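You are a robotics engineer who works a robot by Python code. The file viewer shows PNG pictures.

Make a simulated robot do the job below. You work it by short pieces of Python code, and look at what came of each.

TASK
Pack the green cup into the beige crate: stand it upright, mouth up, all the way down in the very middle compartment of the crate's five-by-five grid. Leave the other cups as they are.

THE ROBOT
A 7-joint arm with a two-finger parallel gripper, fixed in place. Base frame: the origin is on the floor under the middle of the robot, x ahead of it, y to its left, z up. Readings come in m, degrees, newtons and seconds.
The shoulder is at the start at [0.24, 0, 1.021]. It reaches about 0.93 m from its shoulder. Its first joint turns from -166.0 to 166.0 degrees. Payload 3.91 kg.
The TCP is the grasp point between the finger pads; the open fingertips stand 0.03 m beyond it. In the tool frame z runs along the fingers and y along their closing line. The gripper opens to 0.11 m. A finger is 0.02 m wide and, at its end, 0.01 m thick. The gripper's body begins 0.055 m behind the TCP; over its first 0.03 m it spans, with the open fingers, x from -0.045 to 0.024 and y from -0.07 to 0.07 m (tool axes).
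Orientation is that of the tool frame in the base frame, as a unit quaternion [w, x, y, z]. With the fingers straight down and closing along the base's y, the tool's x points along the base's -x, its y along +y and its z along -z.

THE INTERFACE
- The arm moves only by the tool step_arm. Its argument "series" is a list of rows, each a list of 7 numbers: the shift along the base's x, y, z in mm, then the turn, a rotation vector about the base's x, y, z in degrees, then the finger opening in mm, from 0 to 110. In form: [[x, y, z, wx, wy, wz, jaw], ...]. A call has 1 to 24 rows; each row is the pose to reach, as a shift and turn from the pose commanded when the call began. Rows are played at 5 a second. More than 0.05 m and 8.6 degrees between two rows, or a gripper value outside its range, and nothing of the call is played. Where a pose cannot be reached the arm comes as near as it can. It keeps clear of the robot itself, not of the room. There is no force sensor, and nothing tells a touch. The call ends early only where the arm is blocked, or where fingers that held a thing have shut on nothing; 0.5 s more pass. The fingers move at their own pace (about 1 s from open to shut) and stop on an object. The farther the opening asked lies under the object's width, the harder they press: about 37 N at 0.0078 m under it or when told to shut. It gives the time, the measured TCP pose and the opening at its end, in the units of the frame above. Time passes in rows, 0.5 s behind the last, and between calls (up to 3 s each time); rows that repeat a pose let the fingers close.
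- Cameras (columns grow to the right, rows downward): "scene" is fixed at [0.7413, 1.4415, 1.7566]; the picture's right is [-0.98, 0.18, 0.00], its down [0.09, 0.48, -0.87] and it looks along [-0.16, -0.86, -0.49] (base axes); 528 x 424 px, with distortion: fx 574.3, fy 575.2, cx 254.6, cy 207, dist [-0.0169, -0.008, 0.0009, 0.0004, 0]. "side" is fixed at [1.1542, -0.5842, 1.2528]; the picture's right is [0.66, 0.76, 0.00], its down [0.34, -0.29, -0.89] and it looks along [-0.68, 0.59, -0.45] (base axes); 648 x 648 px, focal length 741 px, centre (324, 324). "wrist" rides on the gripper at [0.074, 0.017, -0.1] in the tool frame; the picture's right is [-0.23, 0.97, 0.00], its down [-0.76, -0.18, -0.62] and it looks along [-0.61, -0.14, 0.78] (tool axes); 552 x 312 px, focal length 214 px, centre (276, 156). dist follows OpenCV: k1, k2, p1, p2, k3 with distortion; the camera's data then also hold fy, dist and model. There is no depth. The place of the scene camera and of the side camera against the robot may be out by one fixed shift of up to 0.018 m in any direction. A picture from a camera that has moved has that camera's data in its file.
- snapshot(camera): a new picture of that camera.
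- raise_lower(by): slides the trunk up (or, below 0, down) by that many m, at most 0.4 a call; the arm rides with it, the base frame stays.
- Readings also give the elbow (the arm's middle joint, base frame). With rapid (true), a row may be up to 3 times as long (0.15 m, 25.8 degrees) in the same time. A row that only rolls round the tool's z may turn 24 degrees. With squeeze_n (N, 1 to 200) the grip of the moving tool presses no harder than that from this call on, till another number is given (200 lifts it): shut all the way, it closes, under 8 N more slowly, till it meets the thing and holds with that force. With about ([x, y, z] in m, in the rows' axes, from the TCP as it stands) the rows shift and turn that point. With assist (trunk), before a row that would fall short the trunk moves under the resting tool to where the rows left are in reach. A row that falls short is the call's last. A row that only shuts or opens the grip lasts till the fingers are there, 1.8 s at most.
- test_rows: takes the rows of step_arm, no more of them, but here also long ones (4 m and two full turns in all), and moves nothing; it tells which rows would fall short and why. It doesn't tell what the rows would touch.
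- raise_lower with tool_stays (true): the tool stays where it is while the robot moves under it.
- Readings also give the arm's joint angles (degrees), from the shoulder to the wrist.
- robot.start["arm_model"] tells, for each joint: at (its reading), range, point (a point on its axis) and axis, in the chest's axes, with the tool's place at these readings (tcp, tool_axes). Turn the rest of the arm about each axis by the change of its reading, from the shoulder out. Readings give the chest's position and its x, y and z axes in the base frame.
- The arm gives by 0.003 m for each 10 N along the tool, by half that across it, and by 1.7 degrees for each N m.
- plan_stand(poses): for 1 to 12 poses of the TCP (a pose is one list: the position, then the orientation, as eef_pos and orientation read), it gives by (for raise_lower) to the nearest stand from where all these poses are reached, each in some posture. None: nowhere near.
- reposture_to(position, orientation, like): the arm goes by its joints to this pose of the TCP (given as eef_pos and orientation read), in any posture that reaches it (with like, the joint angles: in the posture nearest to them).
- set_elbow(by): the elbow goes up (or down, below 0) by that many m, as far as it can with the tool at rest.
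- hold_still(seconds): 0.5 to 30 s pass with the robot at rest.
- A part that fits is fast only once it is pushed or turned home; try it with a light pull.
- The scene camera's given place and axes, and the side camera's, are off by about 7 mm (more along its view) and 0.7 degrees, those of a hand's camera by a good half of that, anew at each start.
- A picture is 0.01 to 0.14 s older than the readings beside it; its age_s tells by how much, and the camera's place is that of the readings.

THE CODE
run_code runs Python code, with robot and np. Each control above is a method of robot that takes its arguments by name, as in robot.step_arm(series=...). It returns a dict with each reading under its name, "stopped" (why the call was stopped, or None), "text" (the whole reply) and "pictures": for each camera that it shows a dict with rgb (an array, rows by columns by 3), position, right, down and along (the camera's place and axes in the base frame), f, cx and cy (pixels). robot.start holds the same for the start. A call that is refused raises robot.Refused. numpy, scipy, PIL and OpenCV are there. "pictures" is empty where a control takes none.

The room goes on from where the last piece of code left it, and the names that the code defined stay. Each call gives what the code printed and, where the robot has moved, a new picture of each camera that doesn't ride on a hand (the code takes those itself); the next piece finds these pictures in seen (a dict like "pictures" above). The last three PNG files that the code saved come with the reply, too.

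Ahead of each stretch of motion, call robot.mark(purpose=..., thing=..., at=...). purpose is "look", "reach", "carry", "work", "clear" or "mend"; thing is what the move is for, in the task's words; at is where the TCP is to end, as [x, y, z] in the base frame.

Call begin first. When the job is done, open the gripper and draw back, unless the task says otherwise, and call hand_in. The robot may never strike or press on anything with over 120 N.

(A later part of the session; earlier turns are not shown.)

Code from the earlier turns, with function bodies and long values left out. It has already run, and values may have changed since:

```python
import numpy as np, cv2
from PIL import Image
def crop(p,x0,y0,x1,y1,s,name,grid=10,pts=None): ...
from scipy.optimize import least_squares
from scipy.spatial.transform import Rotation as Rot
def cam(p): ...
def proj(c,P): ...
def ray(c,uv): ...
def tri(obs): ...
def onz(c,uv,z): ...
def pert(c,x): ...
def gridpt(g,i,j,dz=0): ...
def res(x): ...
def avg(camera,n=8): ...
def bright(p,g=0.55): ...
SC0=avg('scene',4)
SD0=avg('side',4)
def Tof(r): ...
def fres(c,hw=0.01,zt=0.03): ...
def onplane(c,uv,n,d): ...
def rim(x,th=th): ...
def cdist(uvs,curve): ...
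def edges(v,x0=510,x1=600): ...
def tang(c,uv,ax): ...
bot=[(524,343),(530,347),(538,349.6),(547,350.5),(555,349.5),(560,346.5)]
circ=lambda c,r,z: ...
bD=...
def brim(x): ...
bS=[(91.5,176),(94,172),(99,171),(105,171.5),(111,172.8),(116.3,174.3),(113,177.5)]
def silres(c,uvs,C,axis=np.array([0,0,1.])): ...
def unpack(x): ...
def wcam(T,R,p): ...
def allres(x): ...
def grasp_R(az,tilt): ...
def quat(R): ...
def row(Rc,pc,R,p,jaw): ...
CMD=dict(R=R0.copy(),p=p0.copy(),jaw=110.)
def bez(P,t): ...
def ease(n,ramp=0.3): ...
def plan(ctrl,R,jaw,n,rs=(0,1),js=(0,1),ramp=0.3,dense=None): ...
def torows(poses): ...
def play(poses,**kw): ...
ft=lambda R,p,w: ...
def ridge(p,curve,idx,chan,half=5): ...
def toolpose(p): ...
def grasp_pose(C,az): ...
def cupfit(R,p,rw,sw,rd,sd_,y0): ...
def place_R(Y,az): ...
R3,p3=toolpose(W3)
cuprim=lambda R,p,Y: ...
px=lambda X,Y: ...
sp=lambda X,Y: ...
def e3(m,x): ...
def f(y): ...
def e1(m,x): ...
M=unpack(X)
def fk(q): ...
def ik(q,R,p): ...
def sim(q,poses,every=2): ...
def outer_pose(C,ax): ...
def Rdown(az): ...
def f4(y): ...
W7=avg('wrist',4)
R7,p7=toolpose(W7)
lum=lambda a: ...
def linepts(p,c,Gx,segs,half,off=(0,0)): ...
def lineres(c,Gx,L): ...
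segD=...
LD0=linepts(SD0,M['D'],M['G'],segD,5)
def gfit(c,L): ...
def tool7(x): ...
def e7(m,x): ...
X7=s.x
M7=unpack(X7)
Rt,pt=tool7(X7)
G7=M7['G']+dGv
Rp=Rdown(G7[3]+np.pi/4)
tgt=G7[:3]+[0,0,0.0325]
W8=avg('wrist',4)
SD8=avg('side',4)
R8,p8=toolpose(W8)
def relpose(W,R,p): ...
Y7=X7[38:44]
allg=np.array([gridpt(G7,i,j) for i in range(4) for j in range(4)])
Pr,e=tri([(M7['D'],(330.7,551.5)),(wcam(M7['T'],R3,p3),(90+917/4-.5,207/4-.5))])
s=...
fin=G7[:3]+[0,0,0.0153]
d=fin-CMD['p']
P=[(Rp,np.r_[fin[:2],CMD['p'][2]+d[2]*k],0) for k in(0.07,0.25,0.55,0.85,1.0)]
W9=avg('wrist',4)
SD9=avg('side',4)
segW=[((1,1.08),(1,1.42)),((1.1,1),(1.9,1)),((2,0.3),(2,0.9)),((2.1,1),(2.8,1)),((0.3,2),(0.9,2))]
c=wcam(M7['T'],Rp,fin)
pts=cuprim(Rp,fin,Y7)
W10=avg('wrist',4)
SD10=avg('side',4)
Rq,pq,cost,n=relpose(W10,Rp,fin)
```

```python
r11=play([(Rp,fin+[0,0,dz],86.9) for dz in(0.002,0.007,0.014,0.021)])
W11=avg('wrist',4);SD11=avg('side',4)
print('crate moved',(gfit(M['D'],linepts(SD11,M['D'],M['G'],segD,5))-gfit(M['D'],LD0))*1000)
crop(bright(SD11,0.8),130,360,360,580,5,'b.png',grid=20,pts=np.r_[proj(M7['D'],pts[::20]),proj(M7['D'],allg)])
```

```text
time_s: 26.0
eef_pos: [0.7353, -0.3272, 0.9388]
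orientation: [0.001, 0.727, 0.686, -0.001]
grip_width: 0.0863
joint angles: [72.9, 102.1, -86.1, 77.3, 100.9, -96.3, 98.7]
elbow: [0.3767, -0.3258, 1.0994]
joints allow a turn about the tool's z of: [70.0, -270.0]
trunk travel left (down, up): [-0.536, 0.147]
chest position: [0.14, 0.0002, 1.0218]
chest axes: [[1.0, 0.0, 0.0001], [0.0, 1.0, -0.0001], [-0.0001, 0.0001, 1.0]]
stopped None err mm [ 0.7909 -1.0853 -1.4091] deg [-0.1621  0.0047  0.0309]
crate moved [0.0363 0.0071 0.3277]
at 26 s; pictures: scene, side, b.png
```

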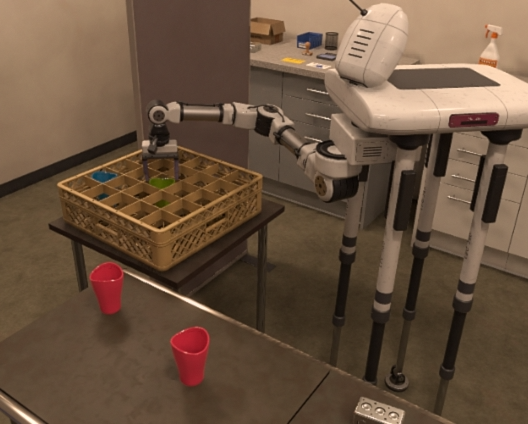

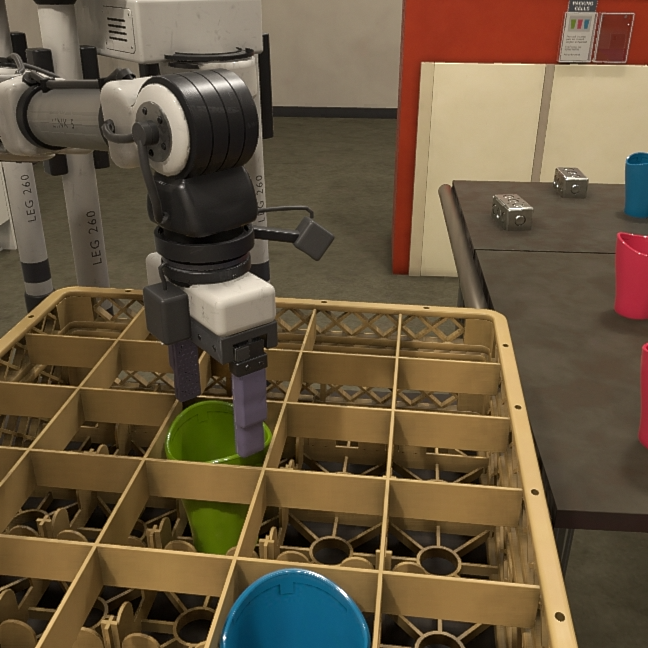

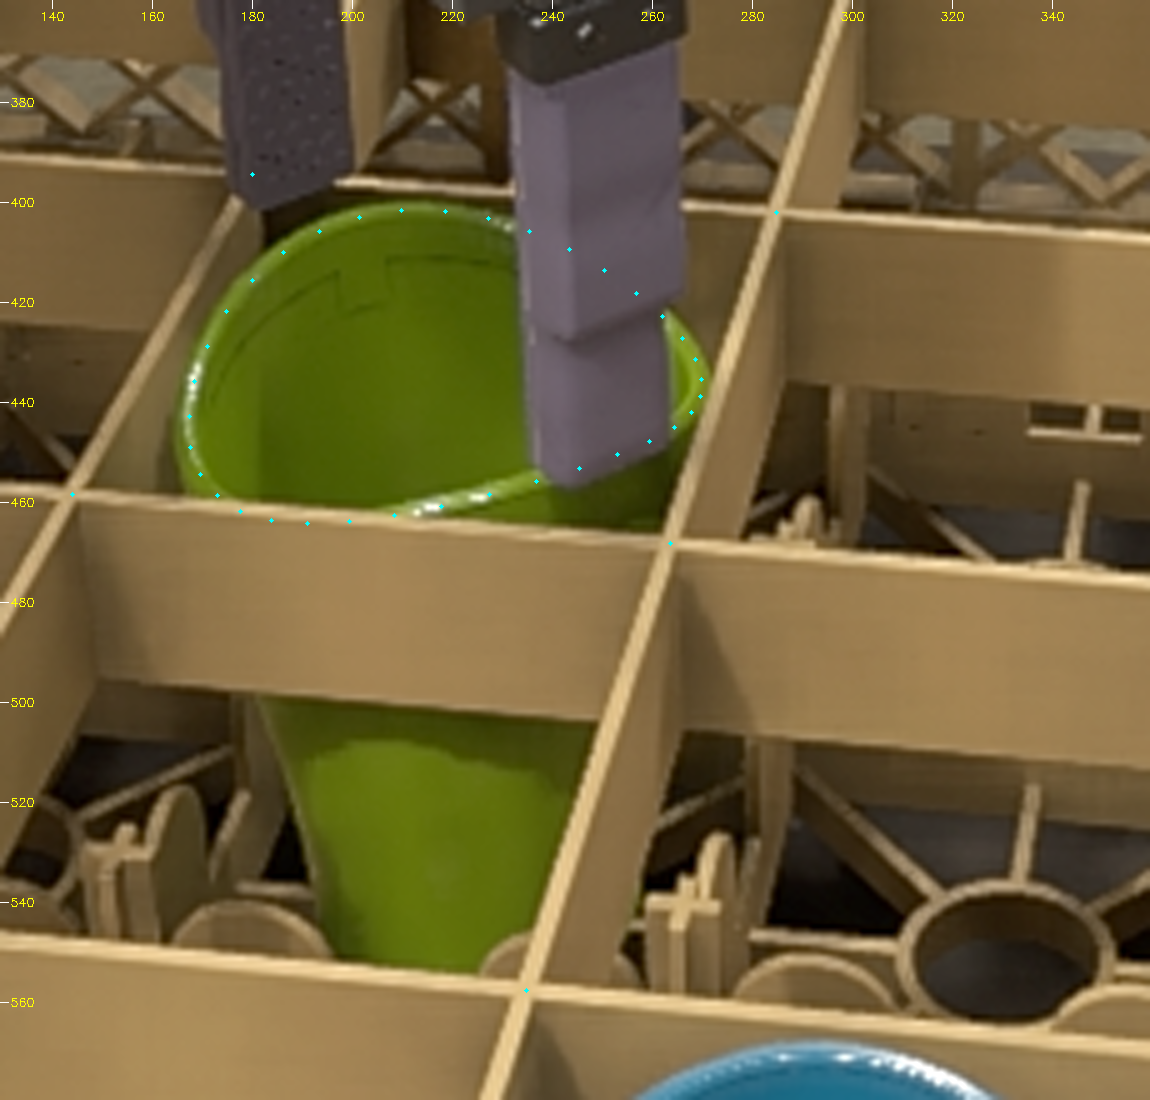

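```python
end=fin+[0,0,0.14]
P=plan([end],Rp,110,6,js=(0.1,0.9),ramp=0.35)
t=robot.test_rows(series=torows(P))['text'];print(t); assert 'every row' in t
robot.mark(purpose='clear',thing='green cup',at=[float(a) for a in end])
r12=play(P)
W12=avg('wrist',4);SD12=avg('side',4);SC12=avg('scene',4)
print('crate moved',(gfit(M['D'],linepts(SD12,M['D'],M['G'],segD,5))-gfit(M['D'],LD0))*1000)
Image.fromarray(bright(W12,0.8)['rgb']).resize((552*2,312*2),Image.LANCZOS).save('a.png')
Image.fromarray(np.hstack([SC0['rgb'][120:424,30:300],SC12['rgb'][120:424,30:300]])).resize((1620,912),Image.LANCZOS).save('b.png')
Image.fromarray(np.hstack([SD0['rgb'],SD12['rgb']])).save('c.png')
```

```text
every row is in reach
time_s: 27.6
eef_pos: [0.7358, -0.3253, 1.0567]
orientation: [0.001, 0.727, 0.686, 0.0]
grip_width: 0.1104
joint angles: [69.2, 110.6, -80.8, 66.8, 106.0, -105.9, 94.8]
elbow: [0.3914, -0.3006, 1.1519]
joints allow a turn about the tool's z of: [80.0, -260.0]
trunk travel left (down, up): [-0.536, 0.147]
chest position: [0.1394, 0.0005, 1.0214]
chest axes: [[1.0, 0.0, 0.0], [0.0, 1.0, 0.0], [0.0, 0.0, 1.0]]
stopped None err mm [ 1.2909  0.8147 -2.5091] deg [-0.0834 -0.0787  0.0309]
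crate moved [0.0134 0.0019 0.0681]
at 28 s; pictures: scene, side, a.png, b.png, c.png
```

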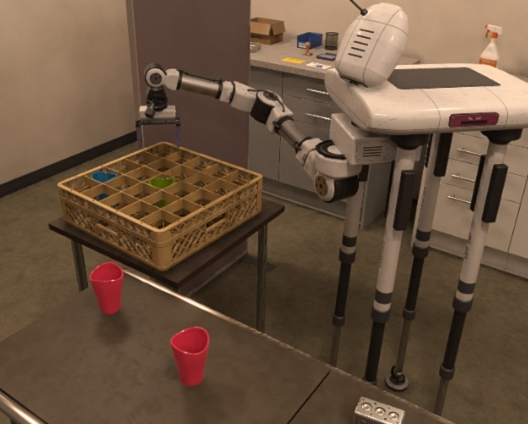

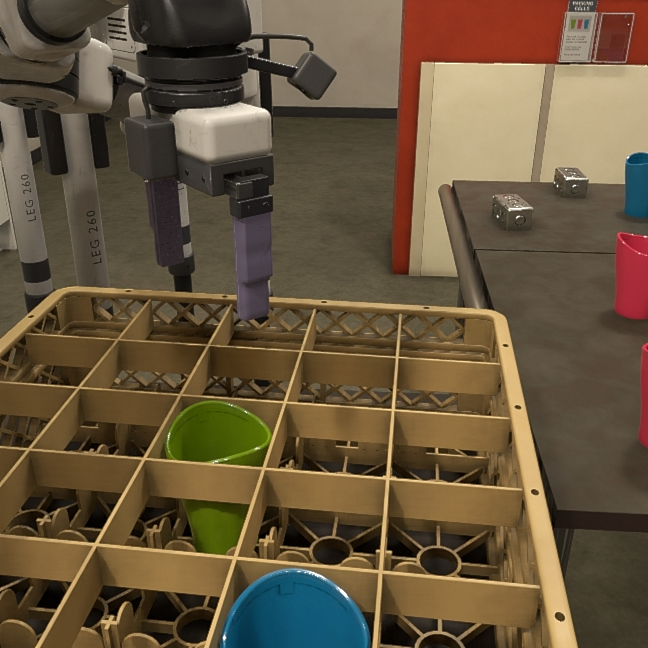

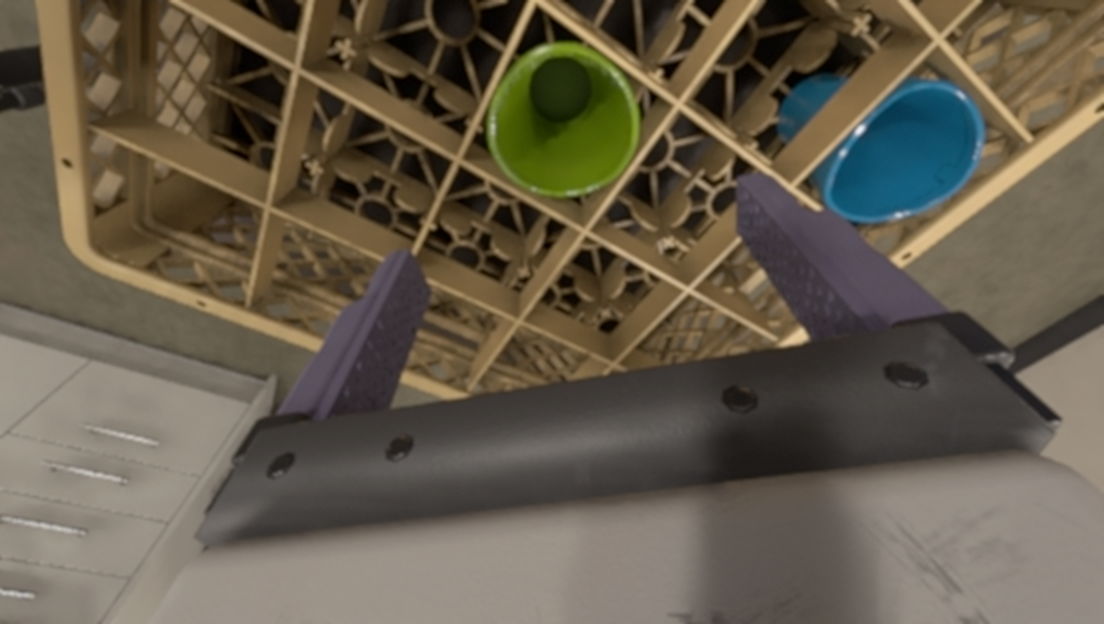

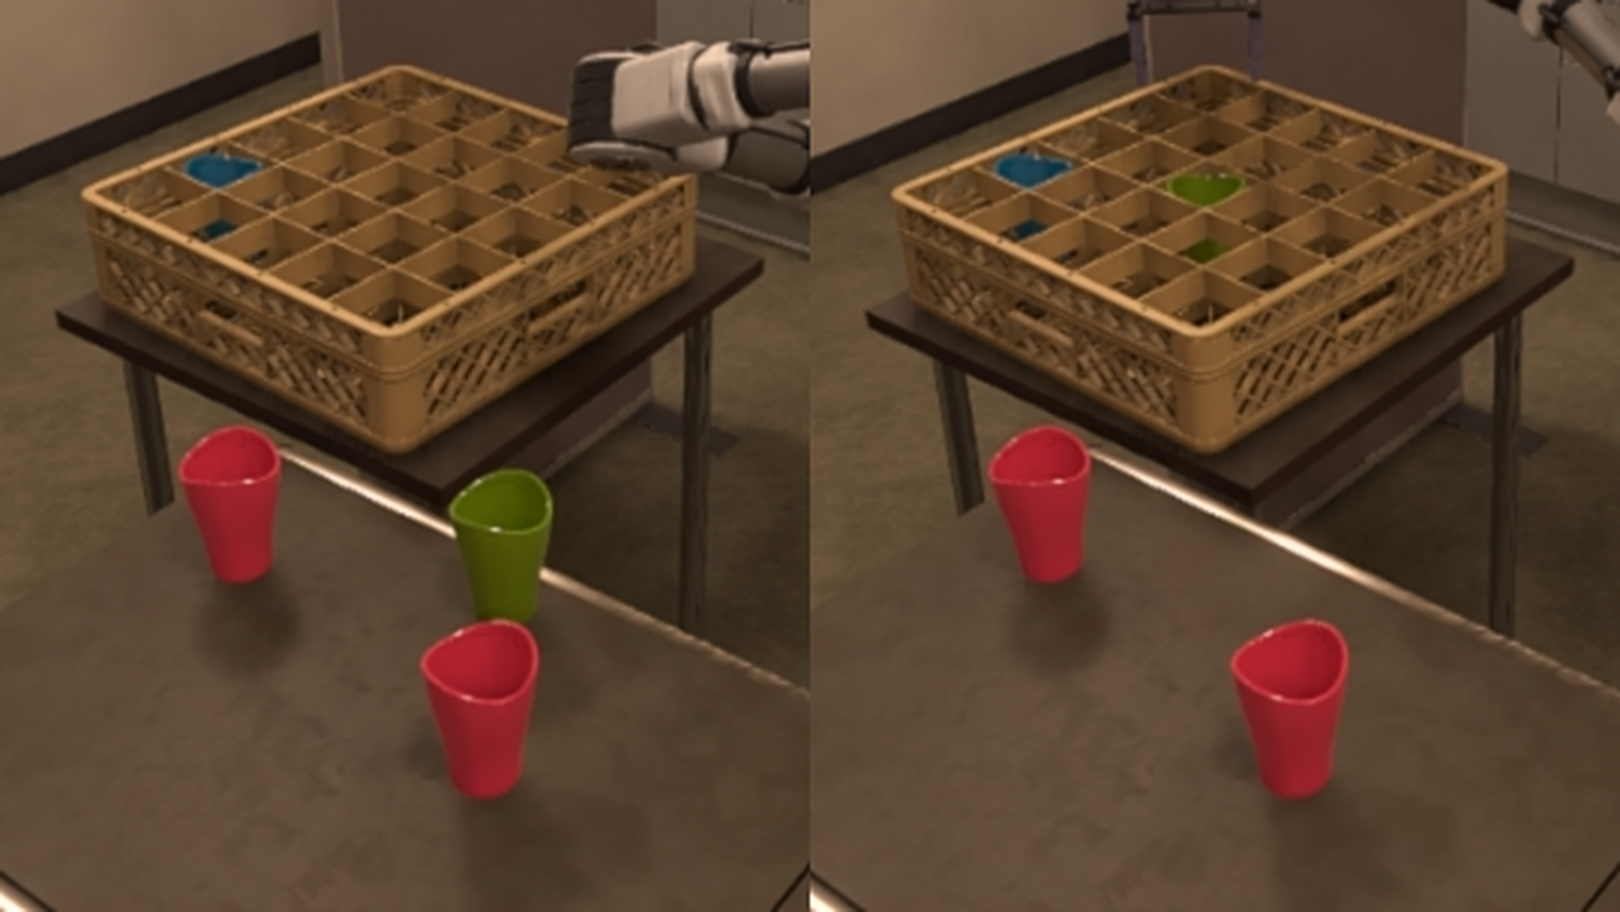

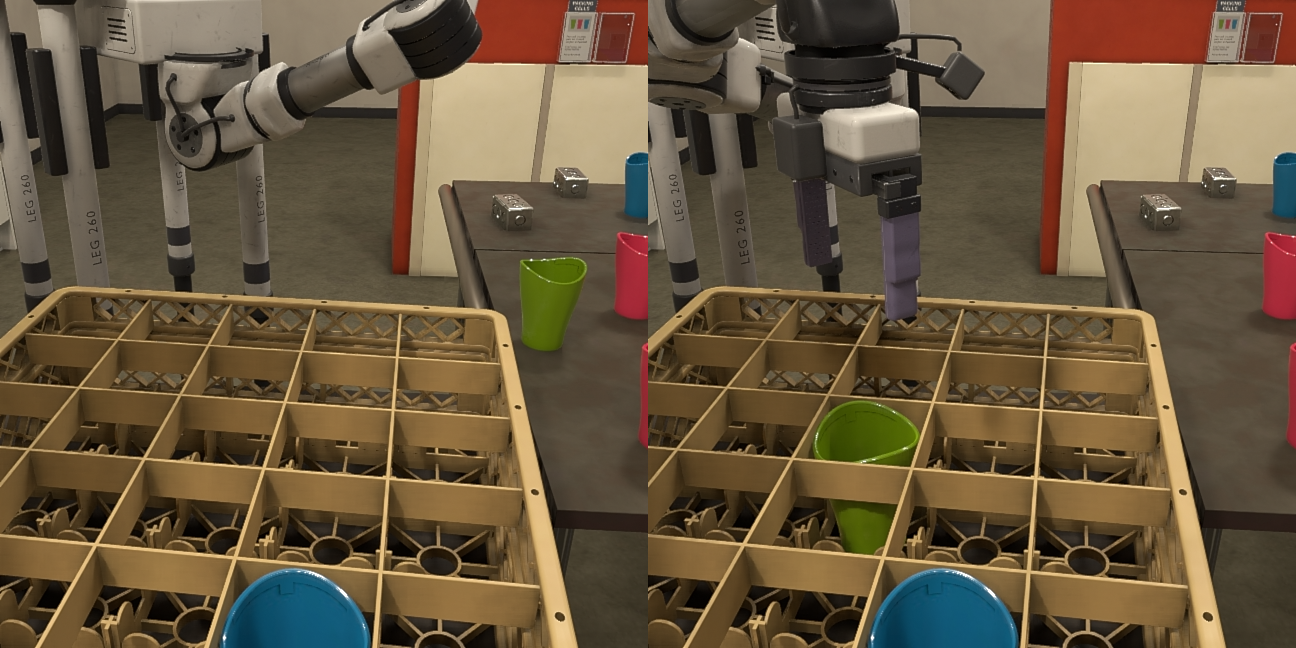

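Request:
hand_in()

```text
Handed in.
```

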